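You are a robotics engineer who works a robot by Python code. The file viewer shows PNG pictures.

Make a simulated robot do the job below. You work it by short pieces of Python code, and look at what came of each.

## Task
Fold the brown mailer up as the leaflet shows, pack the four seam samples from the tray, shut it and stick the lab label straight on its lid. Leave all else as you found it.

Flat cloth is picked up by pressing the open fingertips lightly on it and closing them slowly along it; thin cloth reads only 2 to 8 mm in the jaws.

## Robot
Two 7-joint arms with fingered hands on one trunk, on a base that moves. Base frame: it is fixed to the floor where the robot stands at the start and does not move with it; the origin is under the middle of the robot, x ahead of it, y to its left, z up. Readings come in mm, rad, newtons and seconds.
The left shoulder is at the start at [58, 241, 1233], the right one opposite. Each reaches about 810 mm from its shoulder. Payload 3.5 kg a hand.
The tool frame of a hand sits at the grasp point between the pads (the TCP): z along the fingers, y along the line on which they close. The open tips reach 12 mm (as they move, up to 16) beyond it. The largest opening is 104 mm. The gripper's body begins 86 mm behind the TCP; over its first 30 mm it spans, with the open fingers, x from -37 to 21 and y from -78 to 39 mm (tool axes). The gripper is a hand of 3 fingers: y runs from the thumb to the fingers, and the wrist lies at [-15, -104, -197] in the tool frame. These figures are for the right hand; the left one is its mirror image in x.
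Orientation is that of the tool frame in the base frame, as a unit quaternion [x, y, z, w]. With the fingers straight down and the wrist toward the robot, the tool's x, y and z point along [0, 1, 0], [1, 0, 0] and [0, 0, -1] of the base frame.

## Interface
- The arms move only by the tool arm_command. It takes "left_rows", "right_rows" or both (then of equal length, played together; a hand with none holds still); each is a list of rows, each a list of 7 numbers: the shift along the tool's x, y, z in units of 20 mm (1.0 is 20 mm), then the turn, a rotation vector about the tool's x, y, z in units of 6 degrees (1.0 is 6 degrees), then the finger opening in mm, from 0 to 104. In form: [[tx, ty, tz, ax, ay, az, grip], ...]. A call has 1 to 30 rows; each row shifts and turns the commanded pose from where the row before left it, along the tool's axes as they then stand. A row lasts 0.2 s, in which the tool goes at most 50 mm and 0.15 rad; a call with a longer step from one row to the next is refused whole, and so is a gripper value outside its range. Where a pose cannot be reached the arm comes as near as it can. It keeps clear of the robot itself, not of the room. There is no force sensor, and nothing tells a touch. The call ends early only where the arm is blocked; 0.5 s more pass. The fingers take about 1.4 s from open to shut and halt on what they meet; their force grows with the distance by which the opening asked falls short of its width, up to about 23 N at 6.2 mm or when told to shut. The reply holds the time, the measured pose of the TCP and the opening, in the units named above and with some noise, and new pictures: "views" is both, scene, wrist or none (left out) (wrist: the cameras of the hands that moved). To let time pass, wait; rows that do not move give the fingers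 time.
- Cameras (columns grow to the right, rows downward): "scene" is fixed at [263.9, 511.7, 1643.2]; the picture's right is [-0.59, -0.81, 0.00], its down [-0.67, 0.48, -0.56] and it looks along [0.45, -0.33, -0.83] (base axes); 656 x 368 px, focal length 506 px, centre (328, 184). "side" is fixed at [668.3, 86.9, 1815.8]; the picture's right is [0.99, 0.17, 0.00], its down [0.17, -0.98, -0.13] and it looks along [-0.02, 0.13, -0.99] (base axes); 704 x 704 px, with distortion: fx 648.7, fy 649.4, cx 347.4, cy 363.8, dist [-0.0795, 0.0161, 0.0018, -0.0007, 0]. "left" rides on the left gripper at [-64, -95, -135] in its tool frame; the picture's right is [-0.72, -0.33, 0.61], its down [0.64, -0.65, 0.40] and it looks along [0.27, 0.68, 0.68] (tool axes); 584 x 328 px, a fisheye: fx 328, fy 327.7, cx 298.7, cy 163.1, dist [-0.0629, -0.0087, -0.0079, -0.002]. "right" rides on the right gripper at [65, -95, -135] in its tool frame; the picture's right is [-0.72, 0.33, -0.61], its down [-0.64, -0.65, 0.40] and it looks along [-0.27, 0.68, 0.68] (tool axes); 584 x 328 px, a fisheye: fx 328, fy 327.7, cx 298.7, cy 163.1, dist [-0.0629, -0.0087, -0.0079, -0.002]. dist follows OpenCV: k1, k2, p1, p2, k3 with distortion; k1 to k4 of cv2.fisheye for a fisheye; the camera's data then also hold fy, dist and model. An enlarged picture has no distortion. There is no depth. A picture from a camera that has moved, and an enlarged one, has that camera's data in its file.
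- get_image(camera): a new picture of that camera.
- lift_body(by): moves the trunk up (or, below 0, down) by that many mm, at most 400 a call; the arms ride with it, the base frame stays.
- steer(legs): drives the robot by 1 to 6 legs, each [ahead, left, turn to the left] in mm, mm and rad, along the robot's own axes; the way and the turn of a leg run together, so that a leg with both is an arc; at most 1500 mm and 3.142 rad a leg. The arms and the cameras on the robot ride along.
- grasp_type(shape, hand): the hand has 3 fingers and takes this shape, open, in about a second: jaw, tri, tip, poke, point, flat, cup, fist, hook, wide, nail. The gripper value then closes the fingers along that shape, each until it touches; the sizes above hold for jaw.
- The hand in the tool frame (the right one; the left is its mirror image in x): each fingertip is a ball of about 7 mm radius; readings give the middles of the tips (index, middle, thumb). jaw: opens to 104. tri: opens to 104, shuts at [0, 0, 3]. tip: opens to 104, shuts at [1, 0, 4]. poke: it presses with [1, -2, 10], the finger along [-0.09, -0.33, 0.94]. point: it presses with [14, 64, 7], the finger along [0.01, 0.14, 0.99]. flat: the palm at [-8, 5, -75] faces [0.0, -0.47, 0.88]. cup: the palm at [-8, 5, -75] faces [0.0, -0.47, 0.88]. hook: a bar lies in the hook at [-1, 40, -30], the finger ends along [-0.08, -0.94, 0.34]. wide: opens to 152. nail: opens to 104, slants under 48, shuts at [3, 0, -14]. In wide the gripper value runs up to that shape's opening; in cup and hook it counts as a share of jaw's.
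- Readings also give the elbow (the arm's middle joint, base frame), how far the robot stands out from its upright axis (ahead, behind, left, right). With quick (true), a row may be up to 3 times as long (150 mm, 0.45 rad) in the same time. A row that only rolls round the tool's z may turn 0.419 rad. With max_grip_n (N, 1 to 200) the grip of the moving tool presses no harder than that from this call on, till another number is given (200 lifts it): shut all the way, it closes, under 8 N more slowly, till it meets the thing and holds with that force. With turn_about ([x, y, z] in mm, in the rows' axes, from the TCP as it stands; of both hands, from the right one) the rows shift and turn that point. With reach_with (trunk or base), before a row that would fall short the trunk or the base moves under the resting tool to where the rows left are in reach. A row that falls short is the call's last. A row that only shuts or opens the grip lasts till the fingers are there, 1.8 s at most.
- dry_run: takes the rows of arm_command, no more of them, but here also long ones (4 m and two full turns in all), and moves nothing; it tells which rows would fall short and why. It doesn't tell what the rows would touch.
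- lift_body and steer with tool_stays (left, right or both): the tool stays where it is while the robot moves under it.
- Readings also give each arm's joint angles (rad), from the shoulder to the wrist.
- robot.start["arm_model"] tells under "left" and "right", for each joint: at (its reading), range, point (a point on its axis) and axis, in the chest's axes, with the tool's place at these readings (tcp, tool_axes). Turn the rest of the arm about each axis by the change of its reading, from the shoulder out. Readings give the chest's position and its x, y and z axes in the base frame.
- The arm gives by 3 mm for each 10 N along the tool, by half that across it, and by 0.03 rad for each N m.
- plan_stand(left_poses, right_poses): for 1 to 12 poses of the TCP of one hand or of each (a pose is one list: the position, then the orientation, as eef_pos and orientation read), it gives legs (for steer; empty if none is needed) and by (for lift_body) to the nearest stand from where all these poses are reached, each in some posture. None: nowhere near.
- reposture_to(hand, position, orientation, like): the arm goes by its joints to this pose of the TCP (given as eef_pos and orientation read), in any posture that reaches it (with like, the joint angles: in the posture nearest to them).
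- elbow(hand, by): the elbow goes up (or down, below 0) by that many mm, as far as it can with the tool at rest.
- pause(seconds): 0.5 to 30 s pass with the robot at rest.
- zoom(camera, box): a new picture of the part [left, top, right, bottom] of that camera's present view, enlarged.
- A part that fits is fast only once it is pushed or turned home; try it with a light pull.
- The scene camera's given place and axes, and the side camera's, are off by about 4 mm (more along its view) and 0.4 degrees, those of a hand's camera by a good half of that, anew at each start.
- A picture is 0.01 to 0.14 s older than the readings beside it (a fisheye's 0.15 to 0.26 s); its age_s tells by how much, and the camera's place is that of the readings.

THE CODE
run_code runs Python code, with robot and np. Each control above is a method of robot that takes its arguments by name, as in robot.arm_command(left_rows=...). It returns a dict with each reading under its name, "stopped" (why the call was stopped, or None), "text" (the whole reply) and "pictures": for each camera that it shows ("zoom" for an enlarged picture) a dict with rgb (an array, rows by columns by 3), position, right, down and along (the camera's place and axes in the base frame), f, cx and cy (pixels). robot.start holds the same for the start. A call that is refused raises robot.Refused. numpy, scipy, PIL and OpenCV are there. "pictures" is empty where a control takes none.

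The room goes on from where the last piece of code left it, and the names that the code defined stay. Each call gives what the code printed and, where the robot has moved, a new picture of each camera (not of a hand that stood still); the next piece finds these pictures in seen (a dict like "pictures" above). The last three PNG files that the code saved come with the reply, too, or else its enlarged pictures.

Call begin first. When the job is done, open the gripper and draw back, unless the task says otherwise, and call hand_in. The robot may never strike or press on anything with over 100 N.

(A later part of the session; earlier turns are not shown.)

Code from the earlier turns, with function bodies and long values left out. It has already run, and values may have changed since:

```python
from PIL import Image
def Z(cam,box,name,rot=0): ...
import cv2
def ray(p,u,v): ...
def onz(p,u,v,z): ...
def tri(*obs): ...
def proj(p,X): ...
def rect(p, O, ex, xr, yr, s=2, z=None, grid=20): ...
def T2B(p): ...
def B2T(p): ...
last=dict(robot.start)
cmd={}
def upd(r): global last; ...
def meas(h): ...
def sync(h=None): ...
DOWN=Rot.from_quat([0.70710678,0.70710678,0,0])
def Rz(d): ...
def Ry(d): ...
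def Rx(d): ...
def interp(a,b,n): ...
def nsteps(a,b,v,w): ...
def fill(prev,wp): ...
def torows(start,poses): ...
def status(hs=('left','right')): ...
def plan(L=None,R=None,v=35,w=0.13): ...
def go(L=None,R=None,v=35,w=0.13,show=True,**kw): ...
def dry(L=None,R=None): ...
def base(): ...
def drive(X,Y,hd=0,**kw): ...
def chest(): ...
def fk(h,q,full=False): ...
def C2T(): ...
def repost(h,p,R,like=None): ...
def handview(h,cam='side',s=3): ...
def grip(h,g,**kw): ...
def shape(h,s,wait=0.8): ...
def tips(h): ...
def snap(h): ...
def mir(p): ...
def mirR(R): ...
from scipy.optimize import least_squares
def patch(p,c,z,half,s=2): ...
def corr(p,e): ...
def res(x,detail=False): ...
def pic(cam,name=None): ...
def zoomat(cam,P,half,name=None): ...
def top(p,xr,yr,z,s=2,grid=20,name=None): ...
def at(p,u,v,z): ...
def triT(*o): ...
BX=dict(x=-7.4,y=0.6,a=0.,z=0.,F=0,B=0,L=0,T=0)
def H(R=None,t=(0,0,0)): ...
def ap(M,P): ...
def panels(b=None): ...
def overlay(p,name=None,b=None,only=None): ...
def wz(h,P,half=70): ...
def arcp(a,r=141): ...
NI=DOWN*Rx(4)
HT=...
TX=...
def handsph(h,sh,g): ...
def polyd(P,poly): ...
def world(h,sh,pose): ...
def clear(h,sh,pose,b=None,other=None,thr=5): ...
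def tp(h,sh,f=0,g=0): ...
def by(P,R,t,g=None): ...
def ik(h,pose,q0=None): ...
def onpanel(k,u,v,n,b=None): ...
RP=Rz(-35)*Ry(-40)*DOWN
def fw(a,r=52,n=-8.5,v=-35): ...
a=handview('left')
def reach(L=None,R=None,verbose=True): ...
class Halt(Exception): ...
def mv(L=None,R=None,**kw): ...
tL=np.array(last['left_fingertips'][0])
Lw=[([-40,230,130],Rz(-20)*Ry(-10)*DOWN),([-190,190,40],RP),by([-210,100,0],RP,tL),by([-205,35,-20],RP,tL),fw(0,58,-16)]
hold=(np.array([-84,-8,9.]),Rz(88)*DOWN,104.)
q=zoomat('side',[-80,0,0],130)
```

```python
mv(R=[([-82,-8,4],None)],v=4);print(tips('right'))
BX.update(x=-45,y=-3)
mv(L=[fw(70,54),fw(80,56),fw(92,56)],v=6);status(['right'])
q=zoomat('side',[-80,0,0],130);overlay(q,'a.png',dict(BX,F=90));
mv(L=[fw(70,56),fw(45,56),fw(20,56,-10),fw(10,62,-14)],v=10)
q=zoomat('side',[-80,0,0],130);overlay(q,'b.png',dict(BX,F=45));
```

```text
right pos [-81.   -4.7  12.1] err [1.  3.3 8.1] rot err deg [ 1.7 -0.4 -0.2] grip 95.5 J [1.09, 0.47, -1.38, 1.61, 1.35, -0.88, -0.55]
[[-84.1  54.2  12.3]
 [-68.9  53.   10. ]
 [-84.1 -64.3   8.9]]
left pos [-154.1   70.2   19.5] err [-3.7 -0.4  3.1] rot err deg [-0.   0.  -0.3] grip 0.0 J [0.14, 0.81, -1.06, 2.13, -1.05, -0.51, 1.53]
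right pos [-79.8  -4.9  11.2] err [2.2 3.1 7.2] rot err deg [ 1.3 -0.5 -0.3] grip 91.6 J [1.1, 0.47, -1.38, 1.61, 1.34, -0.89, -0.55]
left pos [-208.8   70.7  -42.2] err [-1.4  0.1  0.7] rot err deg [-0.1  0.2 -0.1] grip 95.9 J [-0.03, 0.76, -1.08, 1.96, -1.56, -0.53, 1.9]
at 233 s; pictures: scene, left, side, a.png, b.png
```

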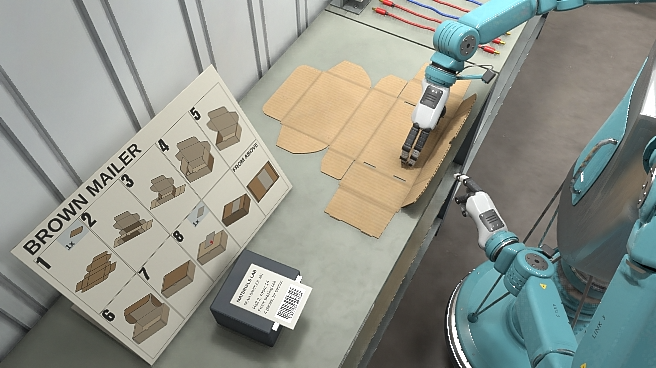

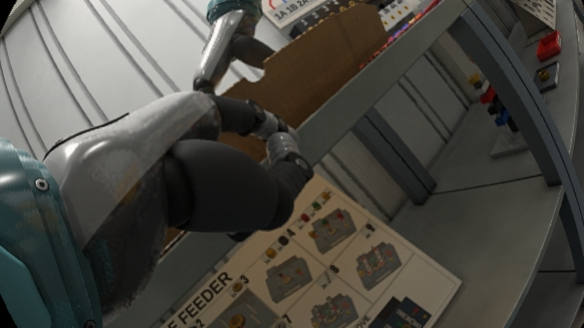

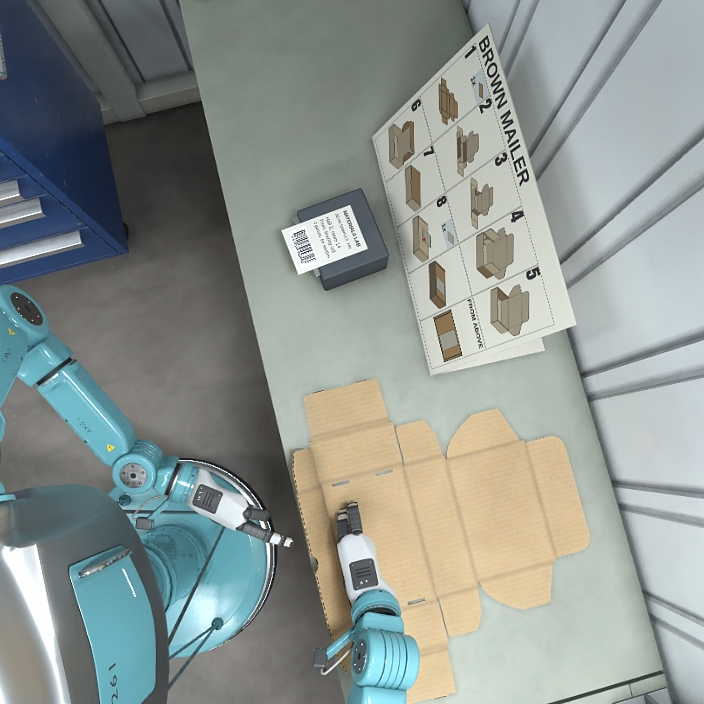

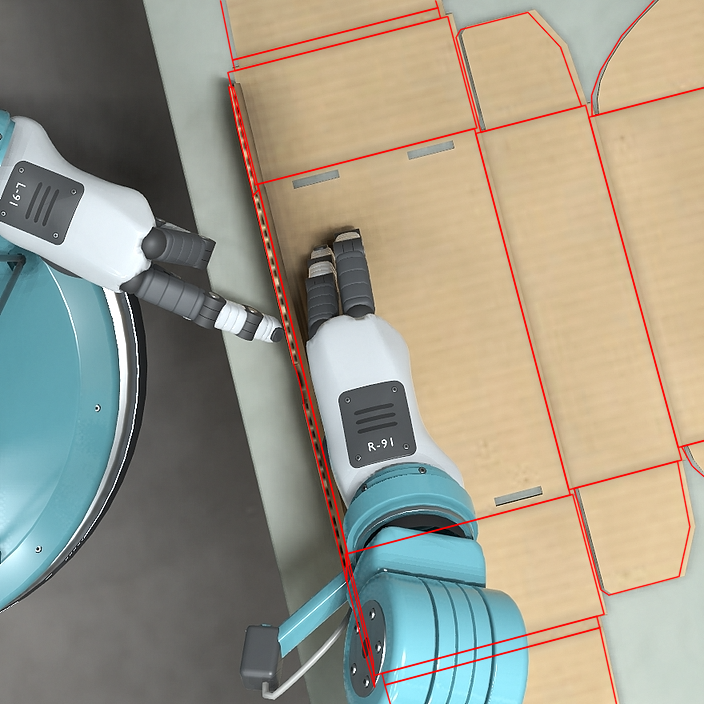

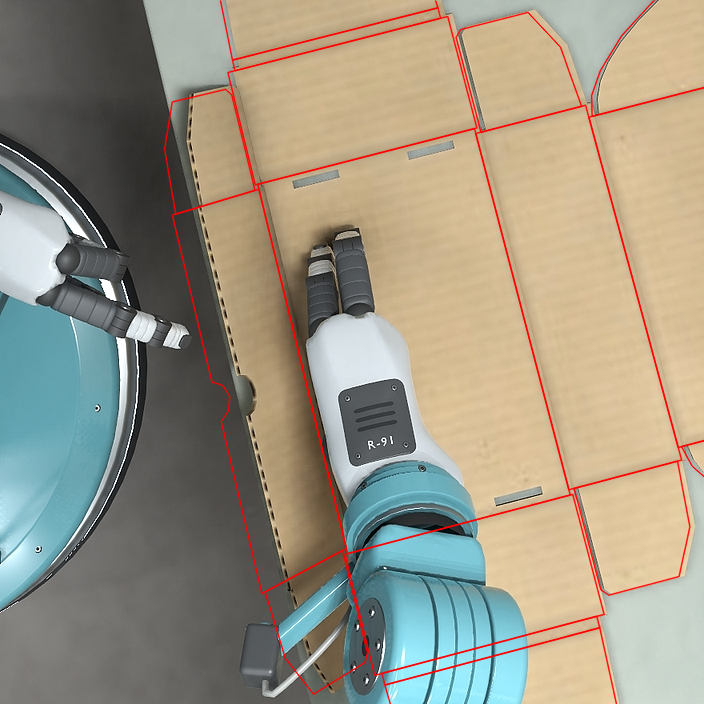

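```python
def fitbox(picks,free,b=None,apply=True):
    b=dict(b or BX)
    def f(x):
        bb=dict(b,**dict(zip(free,x)));P=panels(bb)
        return np.concatenate([proj(p,T2B(ap(P[k][0],uv)))[0]-px for p,k,uv,px in picks])
    s=least_squares(f,[float(b[k]) for k in free],loss='soft_l1',f_scale=3)
    out={k:round(float(v),1) for k,v in zip(free,s.x)};print(out,'res',np.round(s.fun,0))
    if apply: BX.update(out)
    return out
SL=lambda p,a,b_,c,d:[(p,'base',uv,px) for uv,px in zip(((-35.1,102.2,.7),(35.1,102.2,.7),(-35.1,-102.2,.7),(35.1,-102.2,.7)),(a,b_,c,d)) if px]
fitbox(SL(q,(316,179),(431,150),None,(518,496))+[(q,'F',(68,11),(255,415)),(q,'F',(68,-11),(244,374))],['x','y','a','F'])
hold=(np.array([-48,-4,4.]),Rz(88)*DOWN,104.)
mv(R=[([-82,-8,30],hold[1]),([-48,-4,30],hold[1])]);mv(R=[hold],v=6)
print(clear('right','jaw',hold,dict(BX,F=122),('point',fw(122,56))))
mv(L=[fw(45,56,-12)],v=15)
mv(L=[fw(60,56),fw(75,56),fw(90,56),fw(105,56),fw(115,56),fw(123,56)],v=6);status(['right'])
q1=zoomat('side',[-80,0,0],130);overlay(q1,'a.png',dict(BX,F=120));
mv(L=[fw(105,56),fw(90,56),fw(70,56)],v=10)
q=zoomat('side',[-80,0,0],130);overlay(q,'b.png',dict(BX,F=90));
```

```text
{'x': -36.8, 'y': -7.8, 'a': 3.8, 'F': -46.9} res [ 1. 14. -2.  6. 22. -1. -1. -9. -1. -3.]
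right pos [-48.1  -2.9  28.9] err [-0.1  1.1 -1.1] rot err deg [ 0.   0.1 -0.2] grip 99.5 J [1.16, 0.4, -1.34, 1.48, 1.42, -0.96, -0.62]
right pos [-46.8  -0.6  10.6] err [1.2 3.4 6.6] rot err deg [ 1.6 -0.4 -0.2] grip 97.8 J [1.11, 0.39, -1.34, 1.44, 1.43, -0.92, -0.68]
base-I3 -7.6; F-T1 -0.7; table-M3 -7.0
left pos [-187.5   56.6   -9. ] err [-1.7 -1.5 -0.2] rot err deg [-0.1  0.2 -0.1] grip 95.9 J [0.01, 0.75, -1.04, 2.07, -1.27, -0.5, 1.63]
left pos [-116.4   61.2   14.2] err [-1.9 -1.7  2.5] rot err deg [-0.1 -0.3 -0.4] grip 0.1 J [0.23, 0.75, -1.04, 2.03, -0.96, -0.45, 1.48]
right pos [-46.2  -1.7  12.9] err [1.8 2.3 8.9] rot err deg [ 1.4 -0.6 -0.3] grip 92.6 J [1.12, 0.39, -1.34, 1.44, 1.42, -0.92, -0.68]
left pos [-165.9   60.8   11.1] err [-1.   1.3  1.3] rot err deg [-0.1  0.1  0. ] grip 96.0 J [0.08, 0.77, -1.04, 2.11, -1.1, -0.51, 1.52]
at 249 s; pictures: scene, right, left, side, a.png, b.png
```

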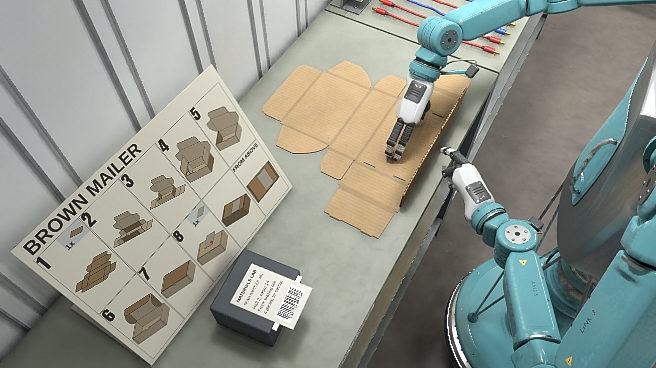

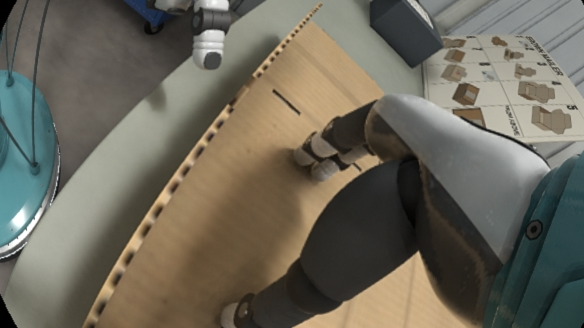

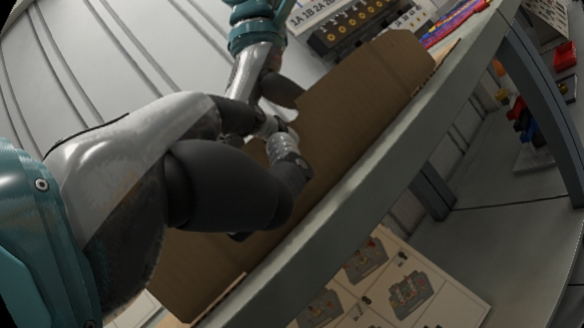

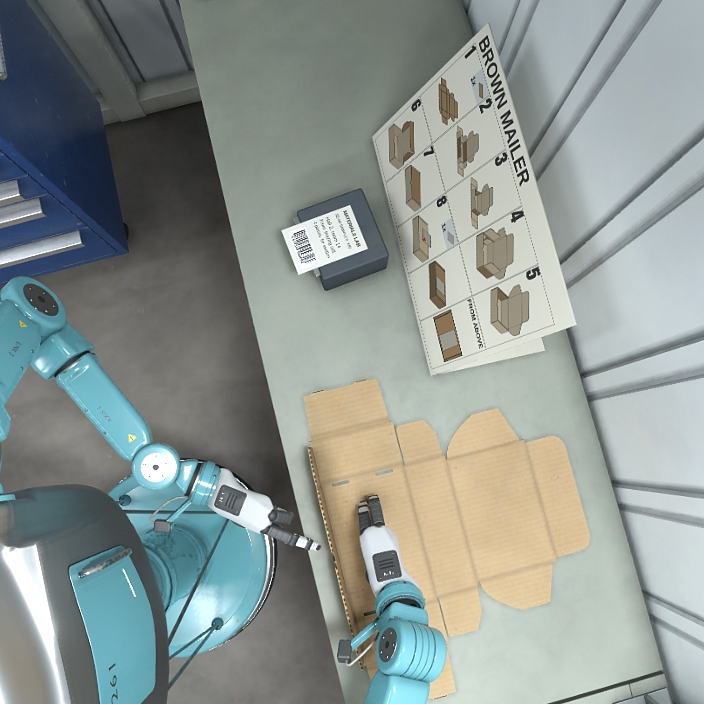

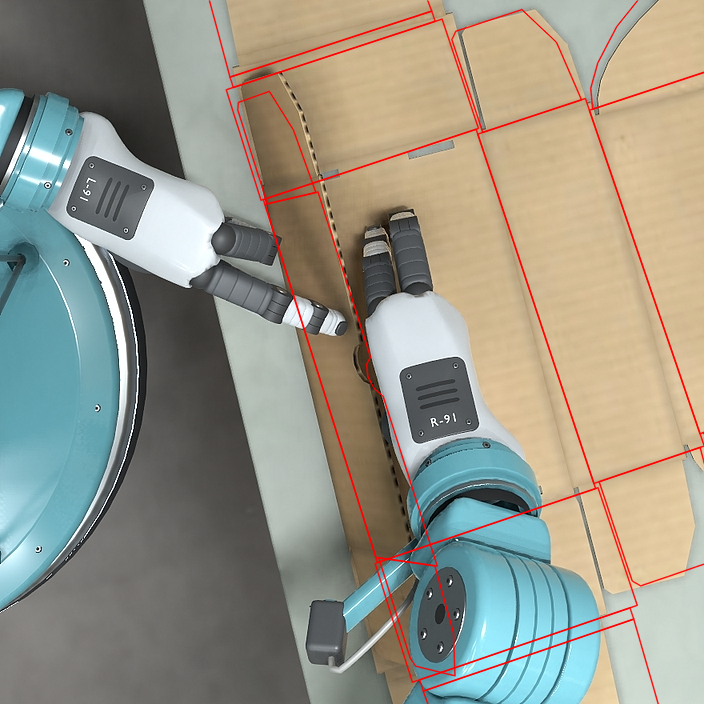

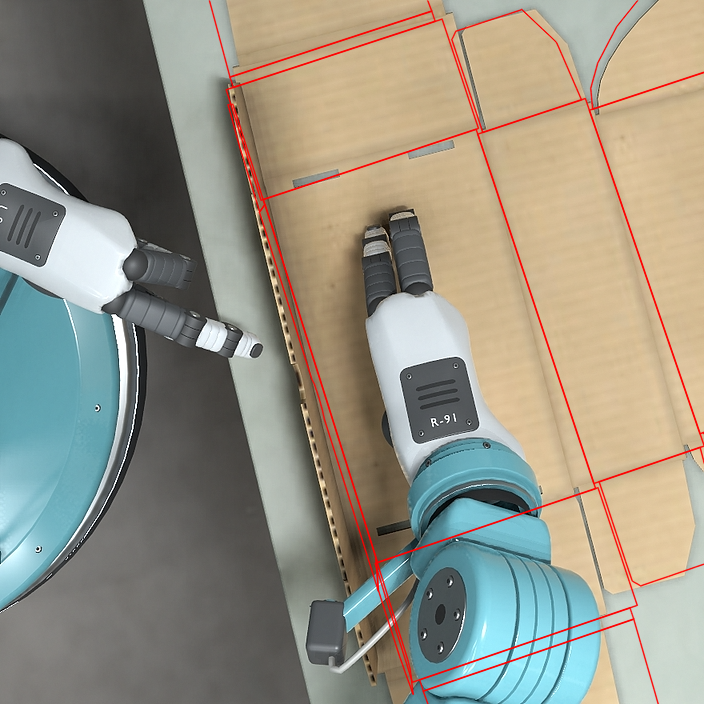

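```python
BX.update(x=-43,y=-3,a=0,F=90)
fitbox(SL(q,(316,179),(431,150),None,(518,496)),['x','y','a'])
fitbox([(q,'F',(68,11),(304,403)),(q,'F',(68,-11),(294,362))],['F'])
fitbox([(q1,'F',(68,-105.5),(321,177))],['F'],dict(BX,F=120),apply=False)
overlay(q,'a.png');
```

```text
{'x': -42.3, 'y': -2.6, 'a': -0.3} res [ 0. -0. -0. -0.  0.  0.]
{'F': 88.2} res [0. 1. 1. 2.]
{'F': 121.8} res [-0. -1.]
at 249 s; pictures: a.png
```

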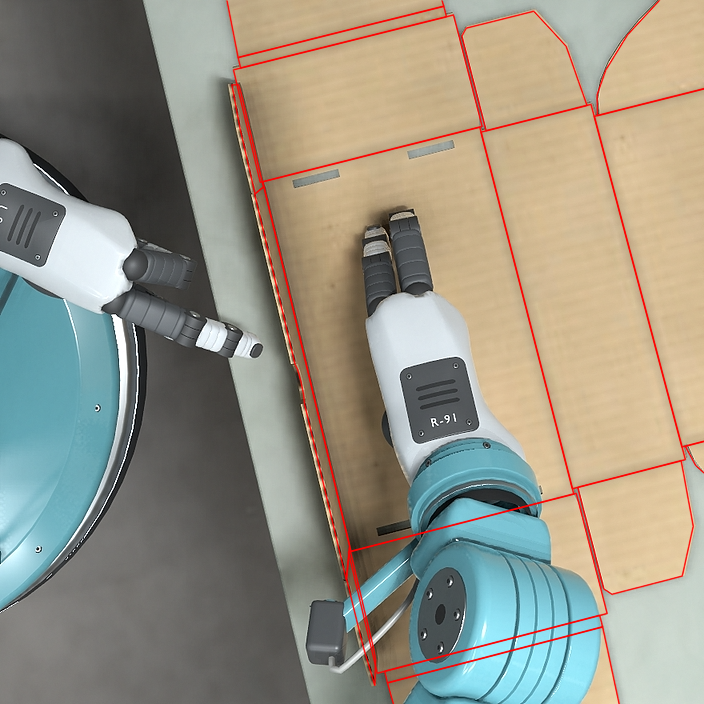

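```python
mv(L=[by([-170,120,110],RP,tL),([-80,250,150],Rz(-30)*DOWN)],R=[([-48,-4,130],None),([-20,-200,150],Rz(30)*DOWN)])
shape('left','jaw',0);shape('right','nail',0.5)
drive(-455,0)
holdL=(np.array([-8,48,5.]),Rz(-85)*DOWN,66.)
GR=np.array([1.5,26.5,-7])
def lidpose(a,r,rot,z=0,Y=-113):
    P=np.array([BX['x']+66.7+r*np.cos(np.radians(a)),Y,0.8+z+r*np.sin(np.radians(a))])
    return by(P,Ry(-rot)*Rz(-5)*NI,GR,45)
q=None
for a in (0,15,30,48):
    ps=lidpose(a,185,a*0.8);b=dict(BX,B=a*0.85,L=a*0.23);q,e=ik('right',ps,q)
    print(a,ps[0],clear('right','nail',ps,b,('jaw',holdL)),'|',clear('left','jaw',holdL,b),np.round(q,1),round(e,1))
print(onpanel('LFr',12,118.7,0))
```

```text
left pos [-80.8 249.3 150.8] err [-0.8 -0.7  0.8] rot err deg [0.2 0.2 0.2] grip 96.0 J [0.92, 1.25, -0.89, 2.26, 1.07, -1.06, 0.46]
right pos [ -19.5 -200.6  150. ] err [ 0.5 -0.6  0. ] rot err deg [ 0.3  0.  -0.1] grip 100.4 J [1.23, 1.01, -1.18, 2.05, 1.03, -1.08, 0.53]
None (array([-454.6,    2.3]), np.float64(0.13554713712000785))
0 [ 182.4 -112.1   -4.3] LFr-I3 -0.8; table-I3 0.3 | base-M3 -7.6; table-M3 -6.0 [ 1.2  0.3 -1.3  1.1  0.6 -1.1  1. ] 0.0
15 [ 177.8 -112.1   38.1] LFr-I3 -0.9 | base-M3 -7.6; table-M3 -6.0 [ 1.1  0.4 -1.3  1.4  0.3 -1.1  1.2] 0.0
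30 [ 162.1 -112.1   77.6] LFr-I3 -0.8 | base-M3 -7.6; table-M3 -6.0 [ 1.1  0.5 -1.3  1.7  0.1 -1.2  1.4] 0.0
48 [ 130.3 -112.1  117.5] L-I3 4.9; LFr-I3 -0.6 | base-M3 -7.6; table-M3 -6.0 [ 1.   0.6 -1.3  1.9 -0.3 -1.3  1.5] 0.0
[ 210.5 -114.1    0.8]
at 261 s; pictures: scene, right, left, side
```

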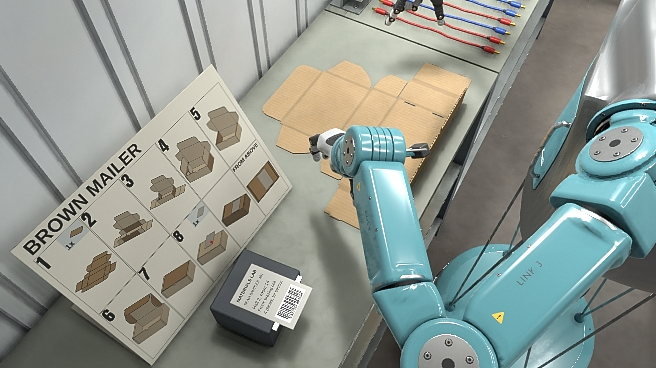

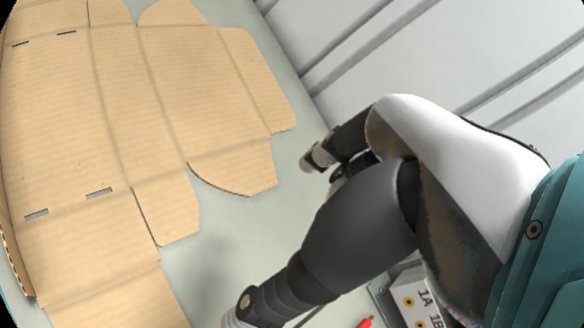

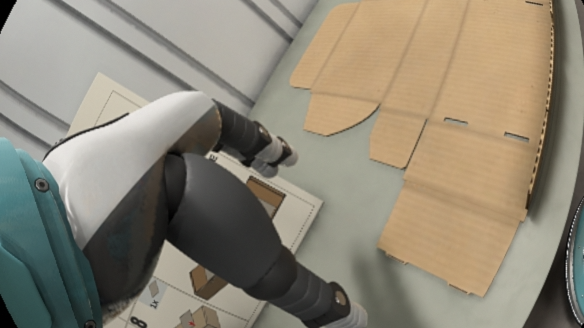

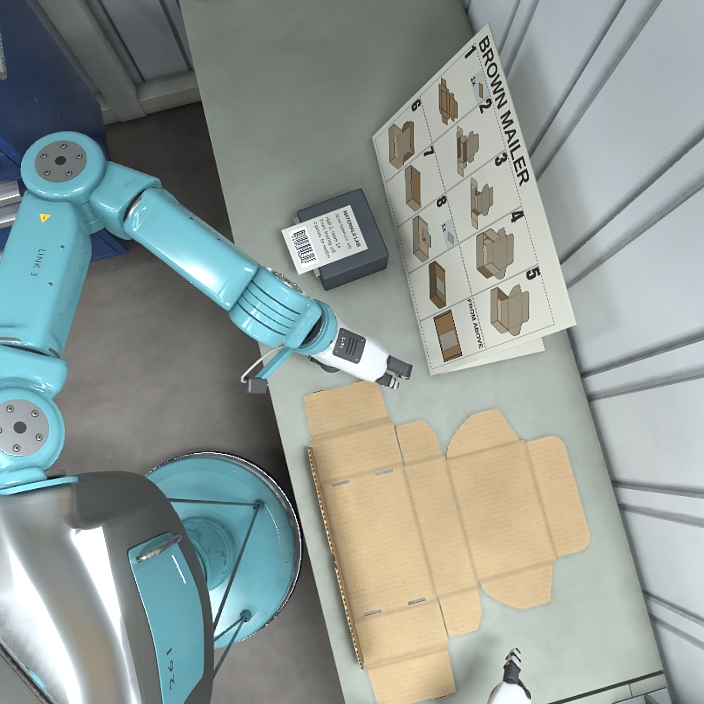

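```python
def lidpose(a,r,rot,z=0,Y=-114):
    P=np.array([BX['x']+66.7+r*np.cos(np.radians(a)),Y,0.8+z+r*np.sin(np.radians(a))])
    return by(P,Ry(-rot)*Rz(-12)*NI,GR,45)
mv(L=[([-8,48,130],holdL[1],66),([-8,48,25],holdL[1])],R=[lidpose(0,197,0,110),lidpose(0,197,0,20)])
mv(L=[holdL],R=[lidpose(0,197,0,-2.8)],v=5);print(tips('right')[0],last['right_fingertips'])
mv(R=[lidpose(0,182,0,-2.8)],v=2);print(tips('right')[0])
ims=[wz('right',tips('right')[0],60)]
mv(R=[lidpose(4,182,3),lidpose(12,181.5,10)],v=4)
ims.append(wz('right',tips('right')[0],60))
Image.fromarray(np.hstack(ims)).save('a.png')
```

```text
left pos [-8.6 47.5 25.5] err [-0.6 -0.5  0.5] rot err deg [ 0.1  0.1 -0. ] grip 67.0 J [0.98, 0.55, -1.18, 1.69, 1.29, -1.04, -0.57]
right pos [ 194.7 -108.8   16.2] err [-0.   1.1  0.5] rot err deg [-0.1 -0.2  0.1] grip 43.9 J [1.22, 0.22, -1.29, 1.02, 0.56, -1.16, 1.12]
left pos [-8.5 46.4 14. ] err [-0.5 -1.6  9. ] rot err deg [-0.5 -0.  -0.2] grip 65.8 J [0.96, 0.53, -1.18, 1.65, 1.29, -1.02, -0.6]
right pos [ 194.3 -109.7   -5.6] err [-0.4  0.2  1.5] rot err deg [-0.4 -0.3  0.1] grip 44.4 J [1.19, 0.19, -1.3, 0.95, 0.53, -1.1, 1.12]
[ 223.7 -115.3    6.6] [[0.5, 29.1, -14.1], [-9.4, -4.1, -47.0], [1.3, -29.7, -15.0]]
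right pos [ 181.9 -108.7   -3.2] err [2.1 1.2 3.9] rot err deg [-0.1 -0.6  0.1] grip 47.2 J [1.17, 0.23, -1.3, 1.06, 0.5, -1.14, 1.16]
[ 214.8 -114.     8. ]
right pos [ 178.4 -113.4   28.8] err [ 1.8 -3.5 -0.1] rot err deg [-0.1 -0.  -0.1] grip 45.6 J [1.15, 0.35, -1.32, 1.34, 0.34, -1.21, 1.34]
at 272 s; pictures: scene, right, left, side, a.png
```

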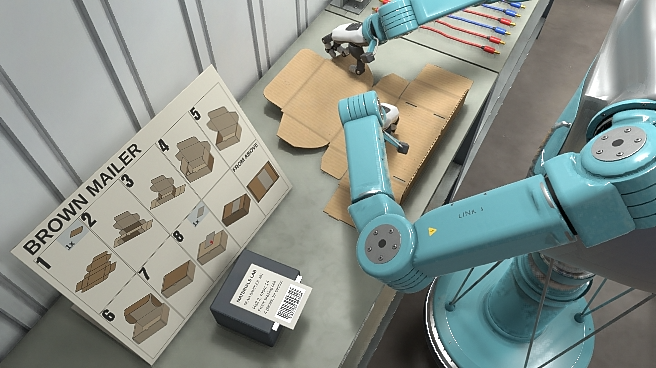

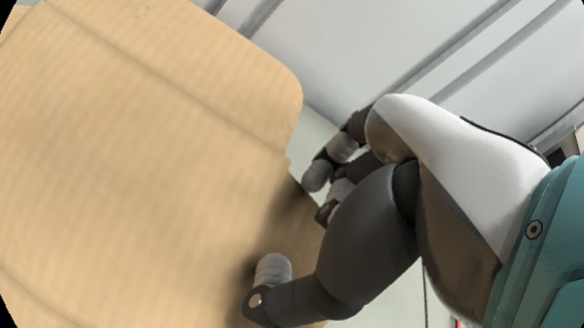

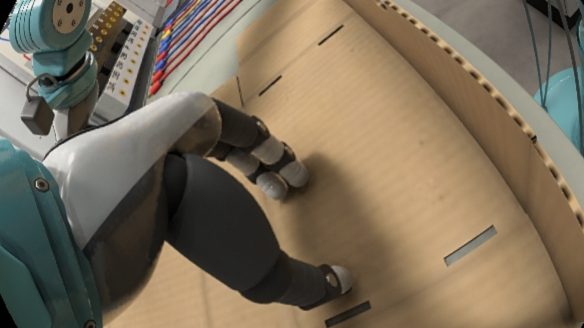

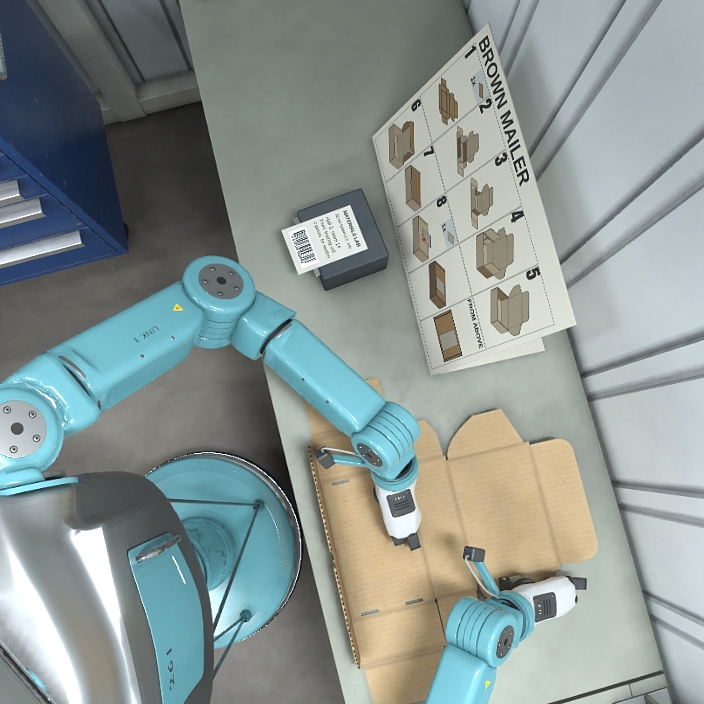

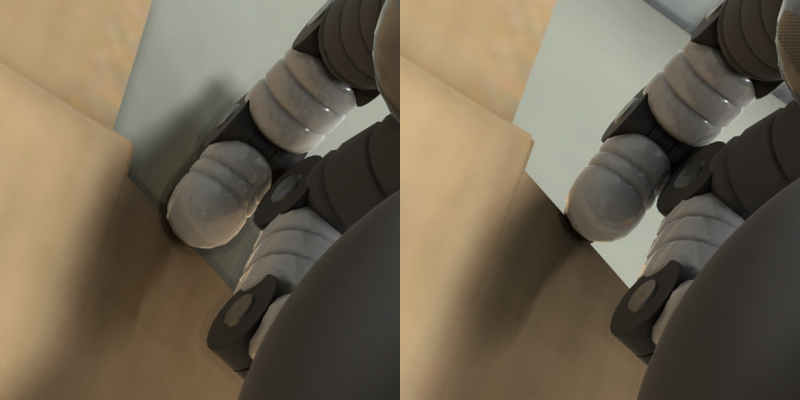

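```python
ims=[]
for a,r_ in ((14,179),(22,178),(30,177),(40,176),(50,175)):
    mv(R=[lidpose(a,r_,a*0.9)],v=4,w=0.03,show=False);print(a,meas('right')[0]-cmd['right'][0],last['right_fingertips'][0])
    ims.append(wz('right',tips('right')[0],60))
ims.append(ims[-1]*0)
Image.fromarray(np.vstack([np.hstack(ims[:3]),np.hstack(ims[3:])])).save('a.png')
```

```text
14 [ 1.1 -3.8  2.3] [0.0, 30.2, -14.0]
22 [ 2.6 -3.1  1.6] [0.0, 30.2, -14.0]
30 [ 2.9 -3.2  2.4] [1.4, 29.1, -13.7]
40 [0.3 0.1 0.5] [0.7, 29.5, -13.9]
50 [-0.6 -0.1 -1. ] [0.7, 29.5, -13.9]
at 281 s; pictures: scene, right, side, a.png
```

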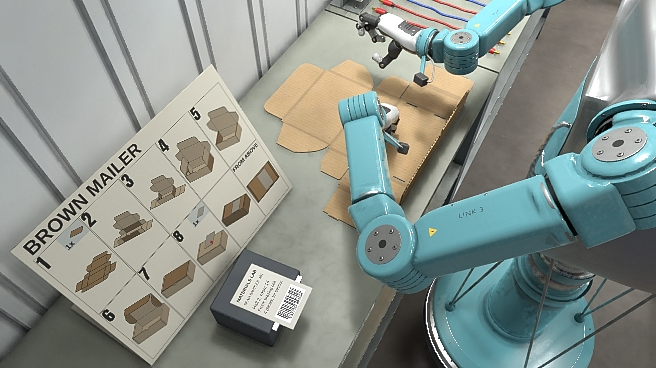

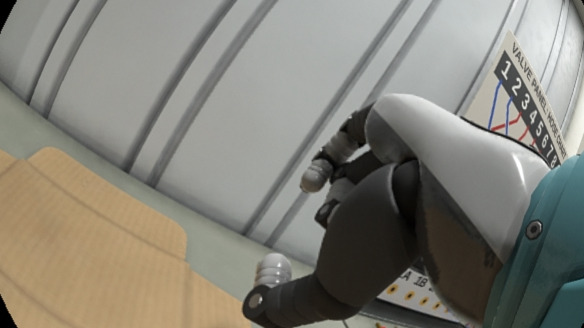

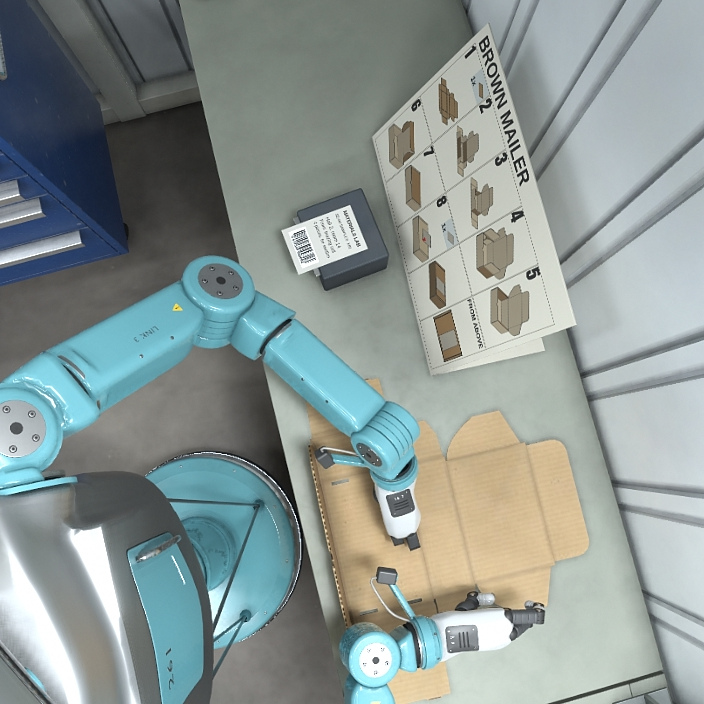

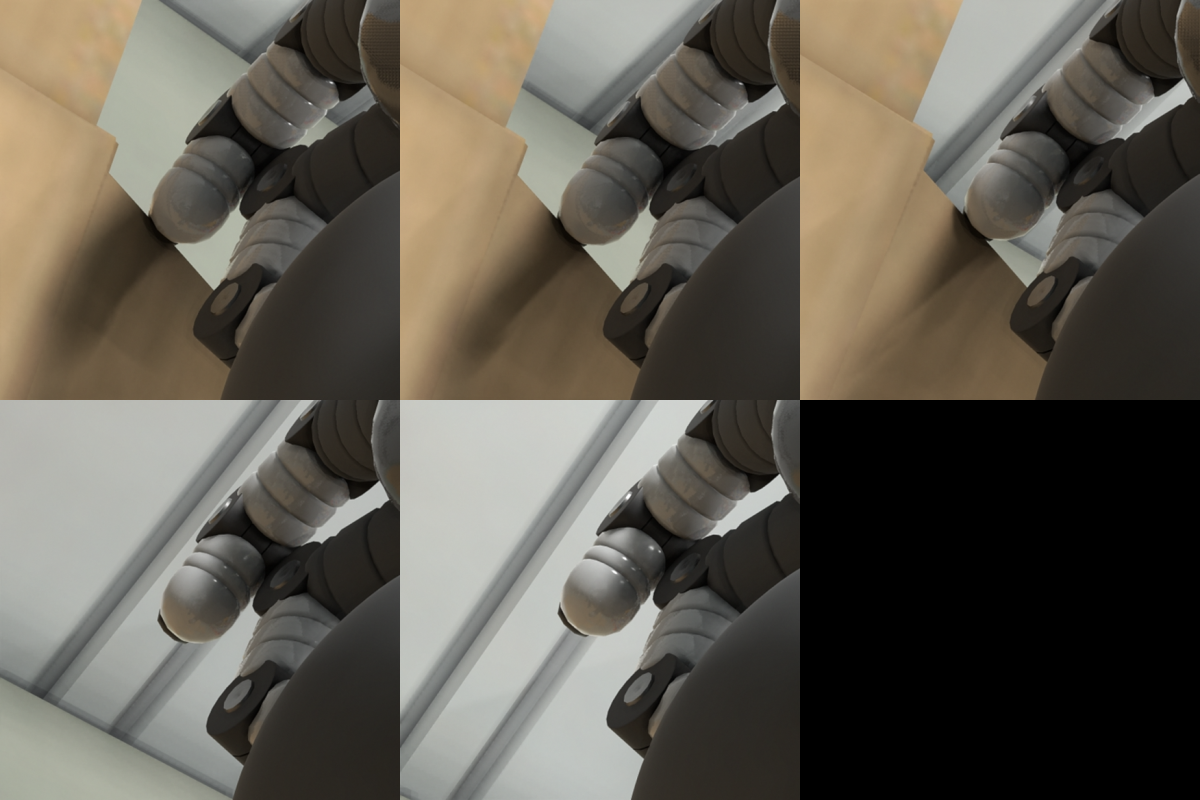

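```python
mv(R=[([60,-230,120],Rz(40)*DOWN)])
q=zoomat('side',[60,0,0],170);overlay(q,'a.png')
q2=zoomat('scene',[190,20,0],100,'b.png')
q3=zoomat('right',[170,-90,0],130,'c.png')
```

```text
right pos [  60.  -229.3  118.5] err [-0.   0.7 -1.5] rot err deg [ 0.1 -0.5  0.2] grip 45.5 J [1.66, 1.07, -1.79, 1.9, 1.31, -0.69, 0.22]
at 283 s; pictures: scene, right, side, a.png, b.png, c.png
```

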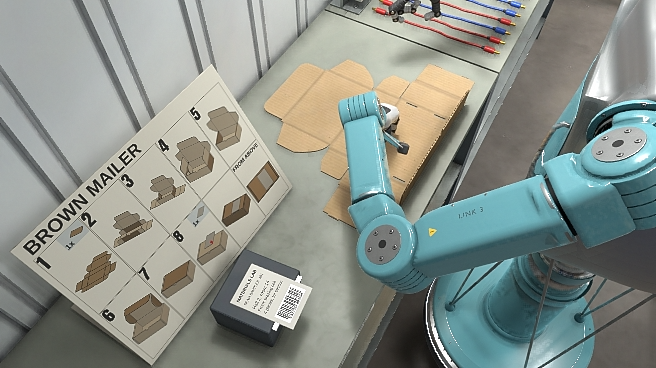

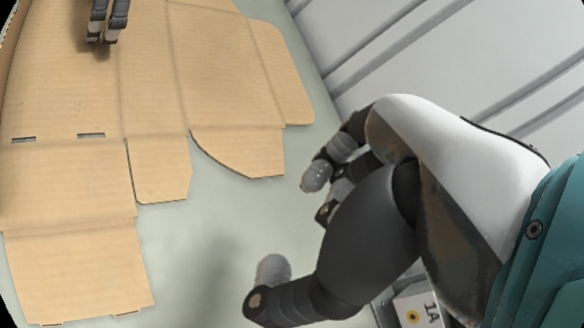

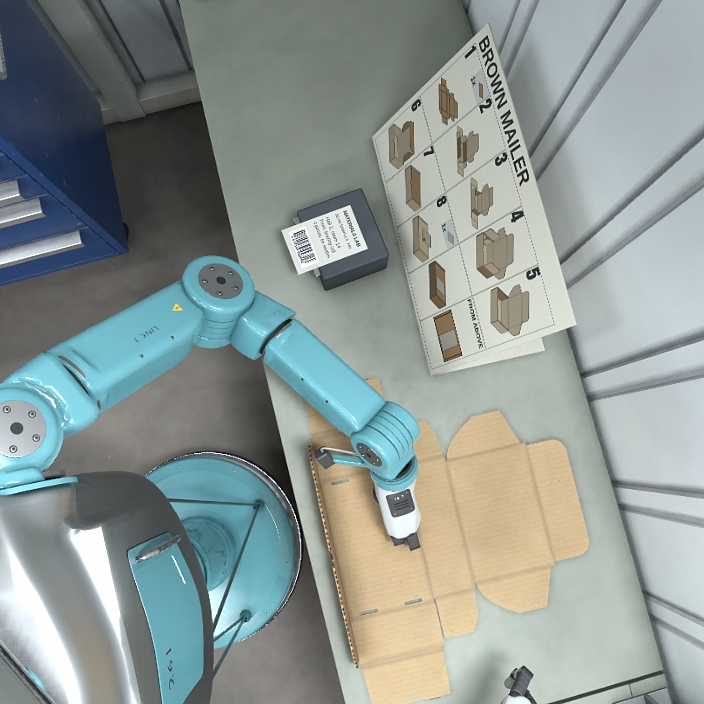

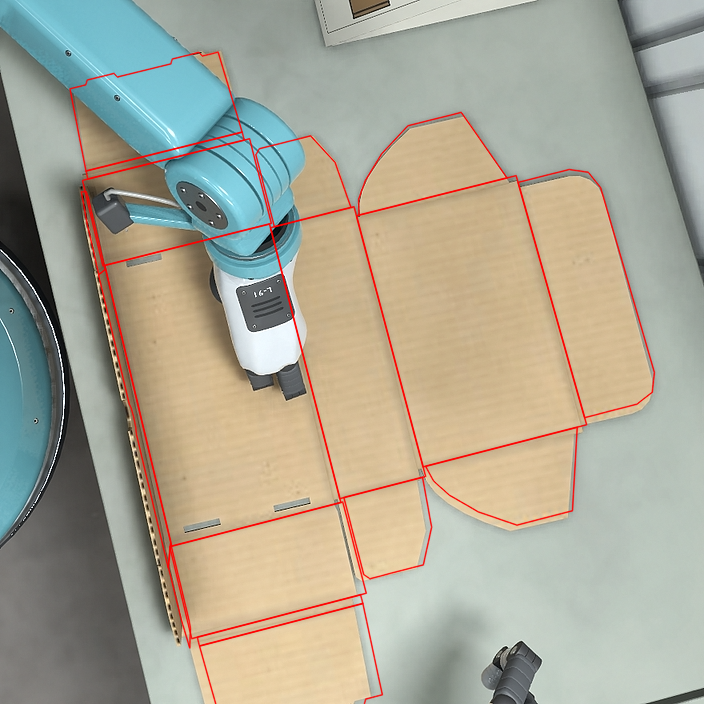

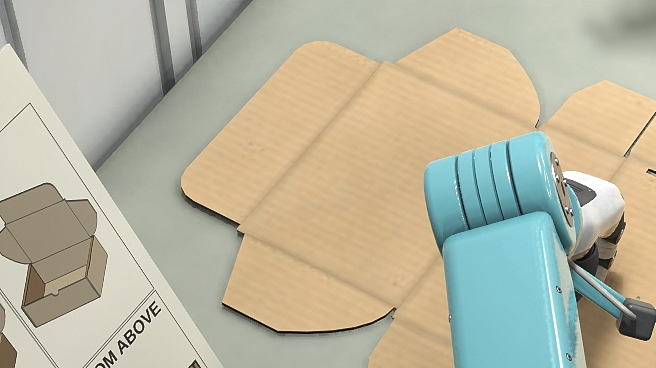

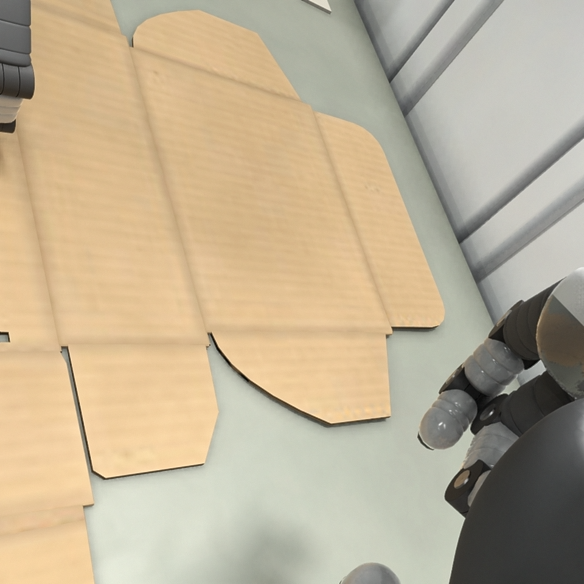

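```python
fitbox(SL(q,(144,260),None,(202,526),(292,505)),['x','y','a'])
fitbox([(q2,'L',(130.5,98.2,.7),(237,228)),(q2,'LFl',(58.5,-102,.7),(222,301)),(q2,'LFl',(58.5,-58,.7),(278,331)),(q3,'LFr',(58.5,102,.7),(390,415)),(q3,'LFr',(58.5,58,.7),(330,423)),(q3,'BEr',(62,49,.7),(205,463)),(q3,'L',(130.5,-98.2,.7),(392,333))],['B','L'])
mv(R=[([60,-120,300],Rz(-20)*Rx(90)*DOWN)])
shape('right','hook',1.5);ims=[]
for g in (104,60):
    grip('right',g);upd(robot.pause(seconds=0.7));print(last['right_fingertips'],last['right_grip_width']);ims.append(handview('right'))
Image.fromarray(np.hstack(ims)).save('a.png')
```

```text
{'x': -45.0, 'y': -1.1, 'a': -1.6} res [ 0.  0.  0. -0. -0. -0.]
{'B': -2.3, 'L': 4.3} res [-1.  2. -1.  4. -2.  3.  1.  1.  2.  0. -1. -2.  5. -2.]
right pos [  57.6 -119.9  298.9] err [-2.4  0.1 -1.1] rot err deg [ 0.  -0.3  0.1] grip 45.5 J [0.35, 0.76, -0.38, 2.26, 0.39, -0.46, 2.01]
[[7.8, 32.4, -17.0], [-11.0, 37.2, -10.7], [48.9, 48.3, -41.5]] 40.1
[[7.3, 14.1, -28.9], [-11.4, 14.0, -25.3], [49.6, 48.3, -41.2]] 22.9
at 292 s; pictures: scene, right, side, a.png
```

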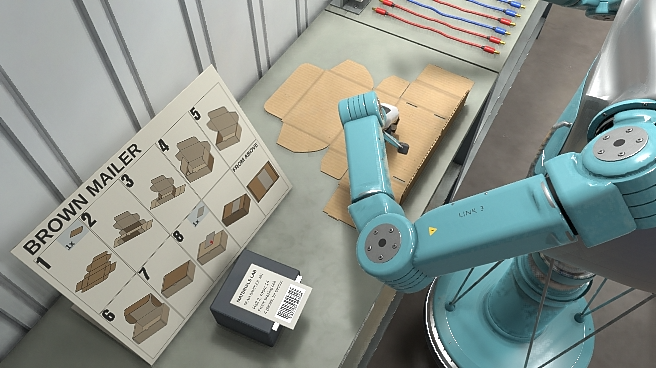

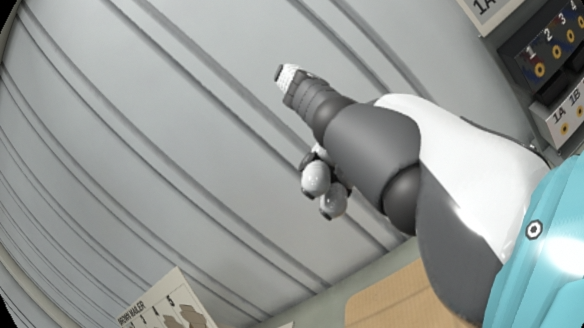

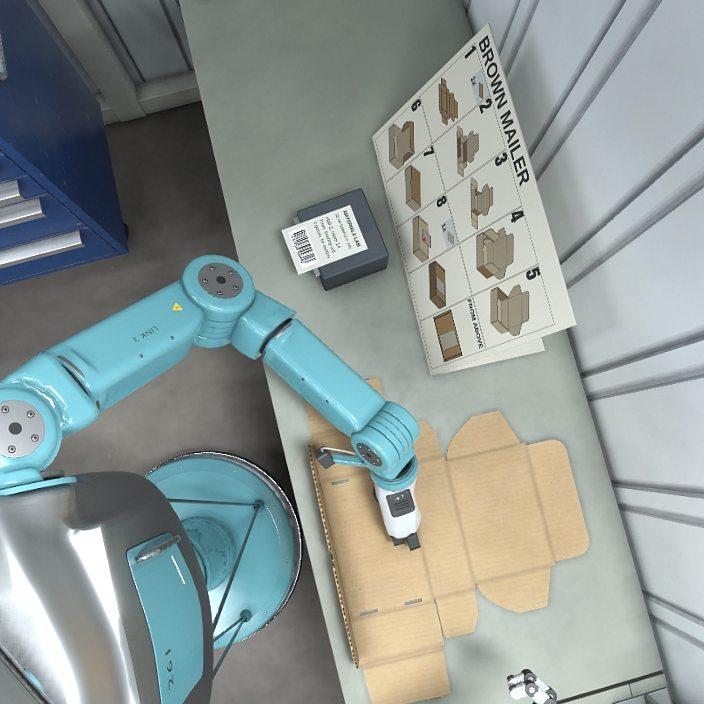

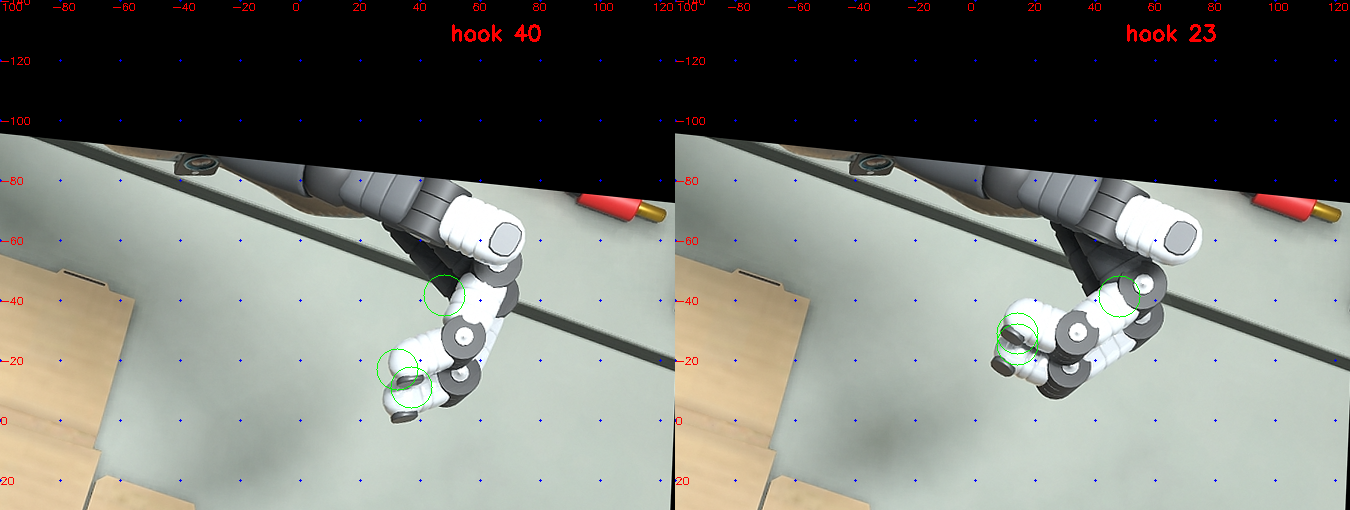

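```python
BX.update(B=0,L=1.5)
HT['hook']={60:([(50,-39),(29,-24),(14,-29)],[(57,-34),(32,-17),(14,-25)],[(-2,-70),(33,-52),(48,-41.5)]),104:([(62,-45),(51,-23),(32.4,-17)],[(66,-41),(54,-17),(37.2,-10.7)],[(-2,-70),(33,-52),(48,-41.5)])};TX['hook']=(7.8,-11,49)
grip('right',104);upd(robot.pause(seconds=0.7));tM=np.array(last['right_fingertips'][1]);print(last['right_fingertips'])
def boxp(p): return np.array([BX['x'],BX['y'],0])+Rz(BX['a']).apply(p)
def hookpose(a,r,rot,z=0,g=104,t=None):
    # (a,r): polar place of the fingertip's middle round the back crease
    P=boxp([66.7+r*np.cos(np.radians(a)),-129,0.8+z+r*np.sin(np.radians(a))])
    return by(P,Rz(BX['a'])*Ry(-rot)*Rz(-14)*Rx(6)*DOWN,tM if t is None else t,g)
for a,r_,rot in ((2.2,186,-3),(10,183,15),(18,181,42),(35,178,58),(55,175,75)):
    ps=hookpose(a,r_,rot);b=dict(BX,B=max(0,a*0.85-2),L=a*0.25);q_,e=ik('right',ps)
    print(a,ps[0],clear('right','hook',ps,b,('jaw',holdL),thr=8),np.round(q_,1),round(e,1))
```

```text
[[8.8, 33.0, -17.9], [-10.3, 37.1, -10.4], [49.6, 48.3, -41.2]]
2.2 [ 170.7 -116.2    0.4] LFr-M3 0.7; table-M3 1.2 [ 1.   0.3 -1.   1.2  0.3 -1.2  1.1] 0.1
10 [ 169.1 -116.2   15. ] LFr-M3 -0.7 [ 0.8  0.3 -1.   1.5 -0.1 -1.1  1.3] 0.0
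18 [ 172.2 -116.2   27.6] LFr-M3 -1.5; hands cam-M1 13.7 [ 0.6  0.3 -0.9  1.4 -0.9 -0.9  1.7] 0.1
35 [ 154.6 -115.7   69.8] F-wrist 5.8; FEr-wrist 5.0; LFr-M3 -1.9; hands cam-M1 16.3 [ 0.5  0.3 -1.   1.5 -1.2 -1.   2.1] 0.1
55 [ 119.3 -114.8  109.6] F-wrist -22.3; FEr-wrist -26.1; LFr-M3 -2.1; Sr-wrist 7.6 [ 0.6  0.4 -1.2  1.5 -1.5 -1.2  2.3] 0.1
at 294 s; pictures: scene, right, side
```

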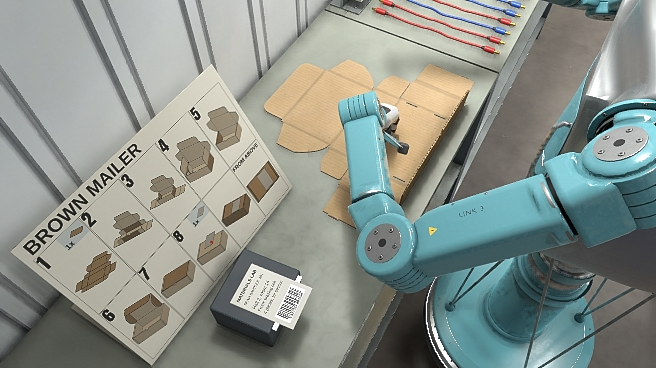

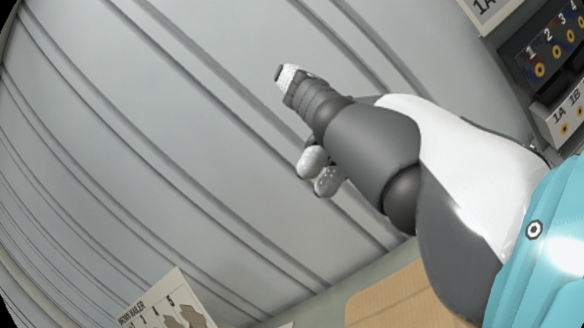

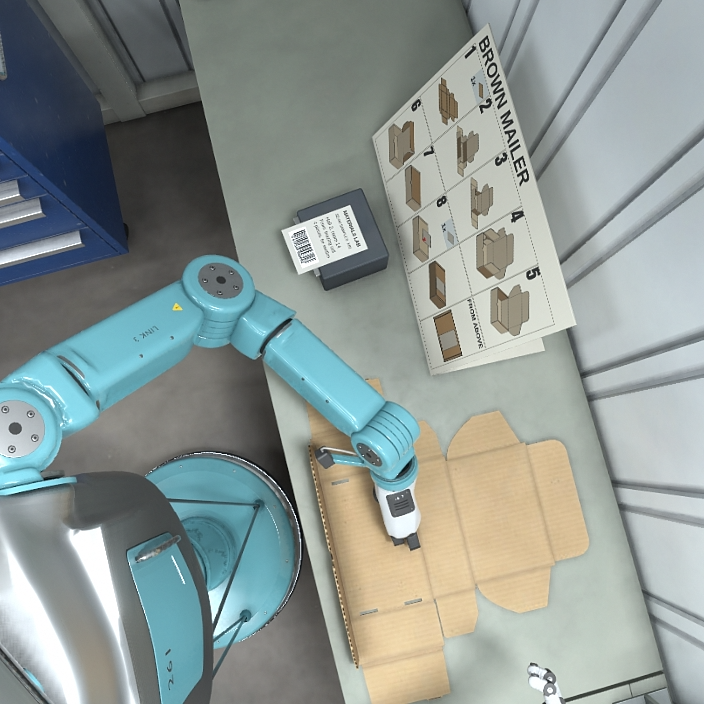

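```python
mv(R=[([100,-160,150],Rz(0)*DOWN),hookpose(0,198,-3,60),hookpose(0,198,-3,20)])
mv(R=[hookpose(0,198,-3,6)],v=5);print(tips('right')[1])
mv(R=[hookpose(0,183,-3,6)],v=2);print(tips('right')[1],last['right_fingertips'][1])
ims=[wz('right',tips('right')[1],60)]
for a,r_,rot in ((5,183,4),(10,182,17),(14,181.5,28),(18,181,40)):
    mv(R=[hookpose(a,r_,rot)],v=4,w=0.04,show=False);print(a,meas('right')[0]-cmd['right'][0],last['right_fingertips'][1])
    ims.append(wz('right',tips('right')[1],60))
q=zoomat('scene',tips('right')[1],45);ims.append(cv2.resize(q['rgb'][:,144:512],(400,400)))
Image.fromarray(np.vstack([np.hstack(ims[:3]),np.hstack(ims[3:])])).save('a.png')
```

```text
right pos [ 183.2 -115.4   13.9] err [0.3 1.2 0.6] rot err deg [-0.2  0.   0.3] grip 39.8 J [1.16, 0.3, -1.26, 1.17, 0.51, -1.16, 1.25]
right pos [ 182.7 -115.9   -0.1] err [-0.1  0.6  0.6] rot err deg [-0.  -0.3  0.2] grip 39.8 J [1.14, 0.29, -1.26, 1.14, 0.49, -1.12, 1.25]
[ 215.9 -136.7    7.6]
right pos [ 168.4 -116.2   -0.5] err [ 0.5 -0.1  0.2] rot err deg [-0.2 -0.2  0.2] grip 40.0 J [1.11, 0.33, -1.26, 1.23, 0.47, -1.16, 1.29]
[ 202.7 -136.4    7. ] [-9.5, 38.0, -10.2]
5 [-0.1  0.1 -0.5] [-11.1, 36.3, -10.5]
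10 [ 0.3 -0.1  0.2] [-9.9, 36.8, -9.4]
14 [ 0.8 -1.5  0.5] [-10.3, 37.3, -11.4]
18 [-0.3  0.1 -0.3] [-10.0, 35.8, -10.7]
at 306 s; pictures: scene, right, side, a.png
```

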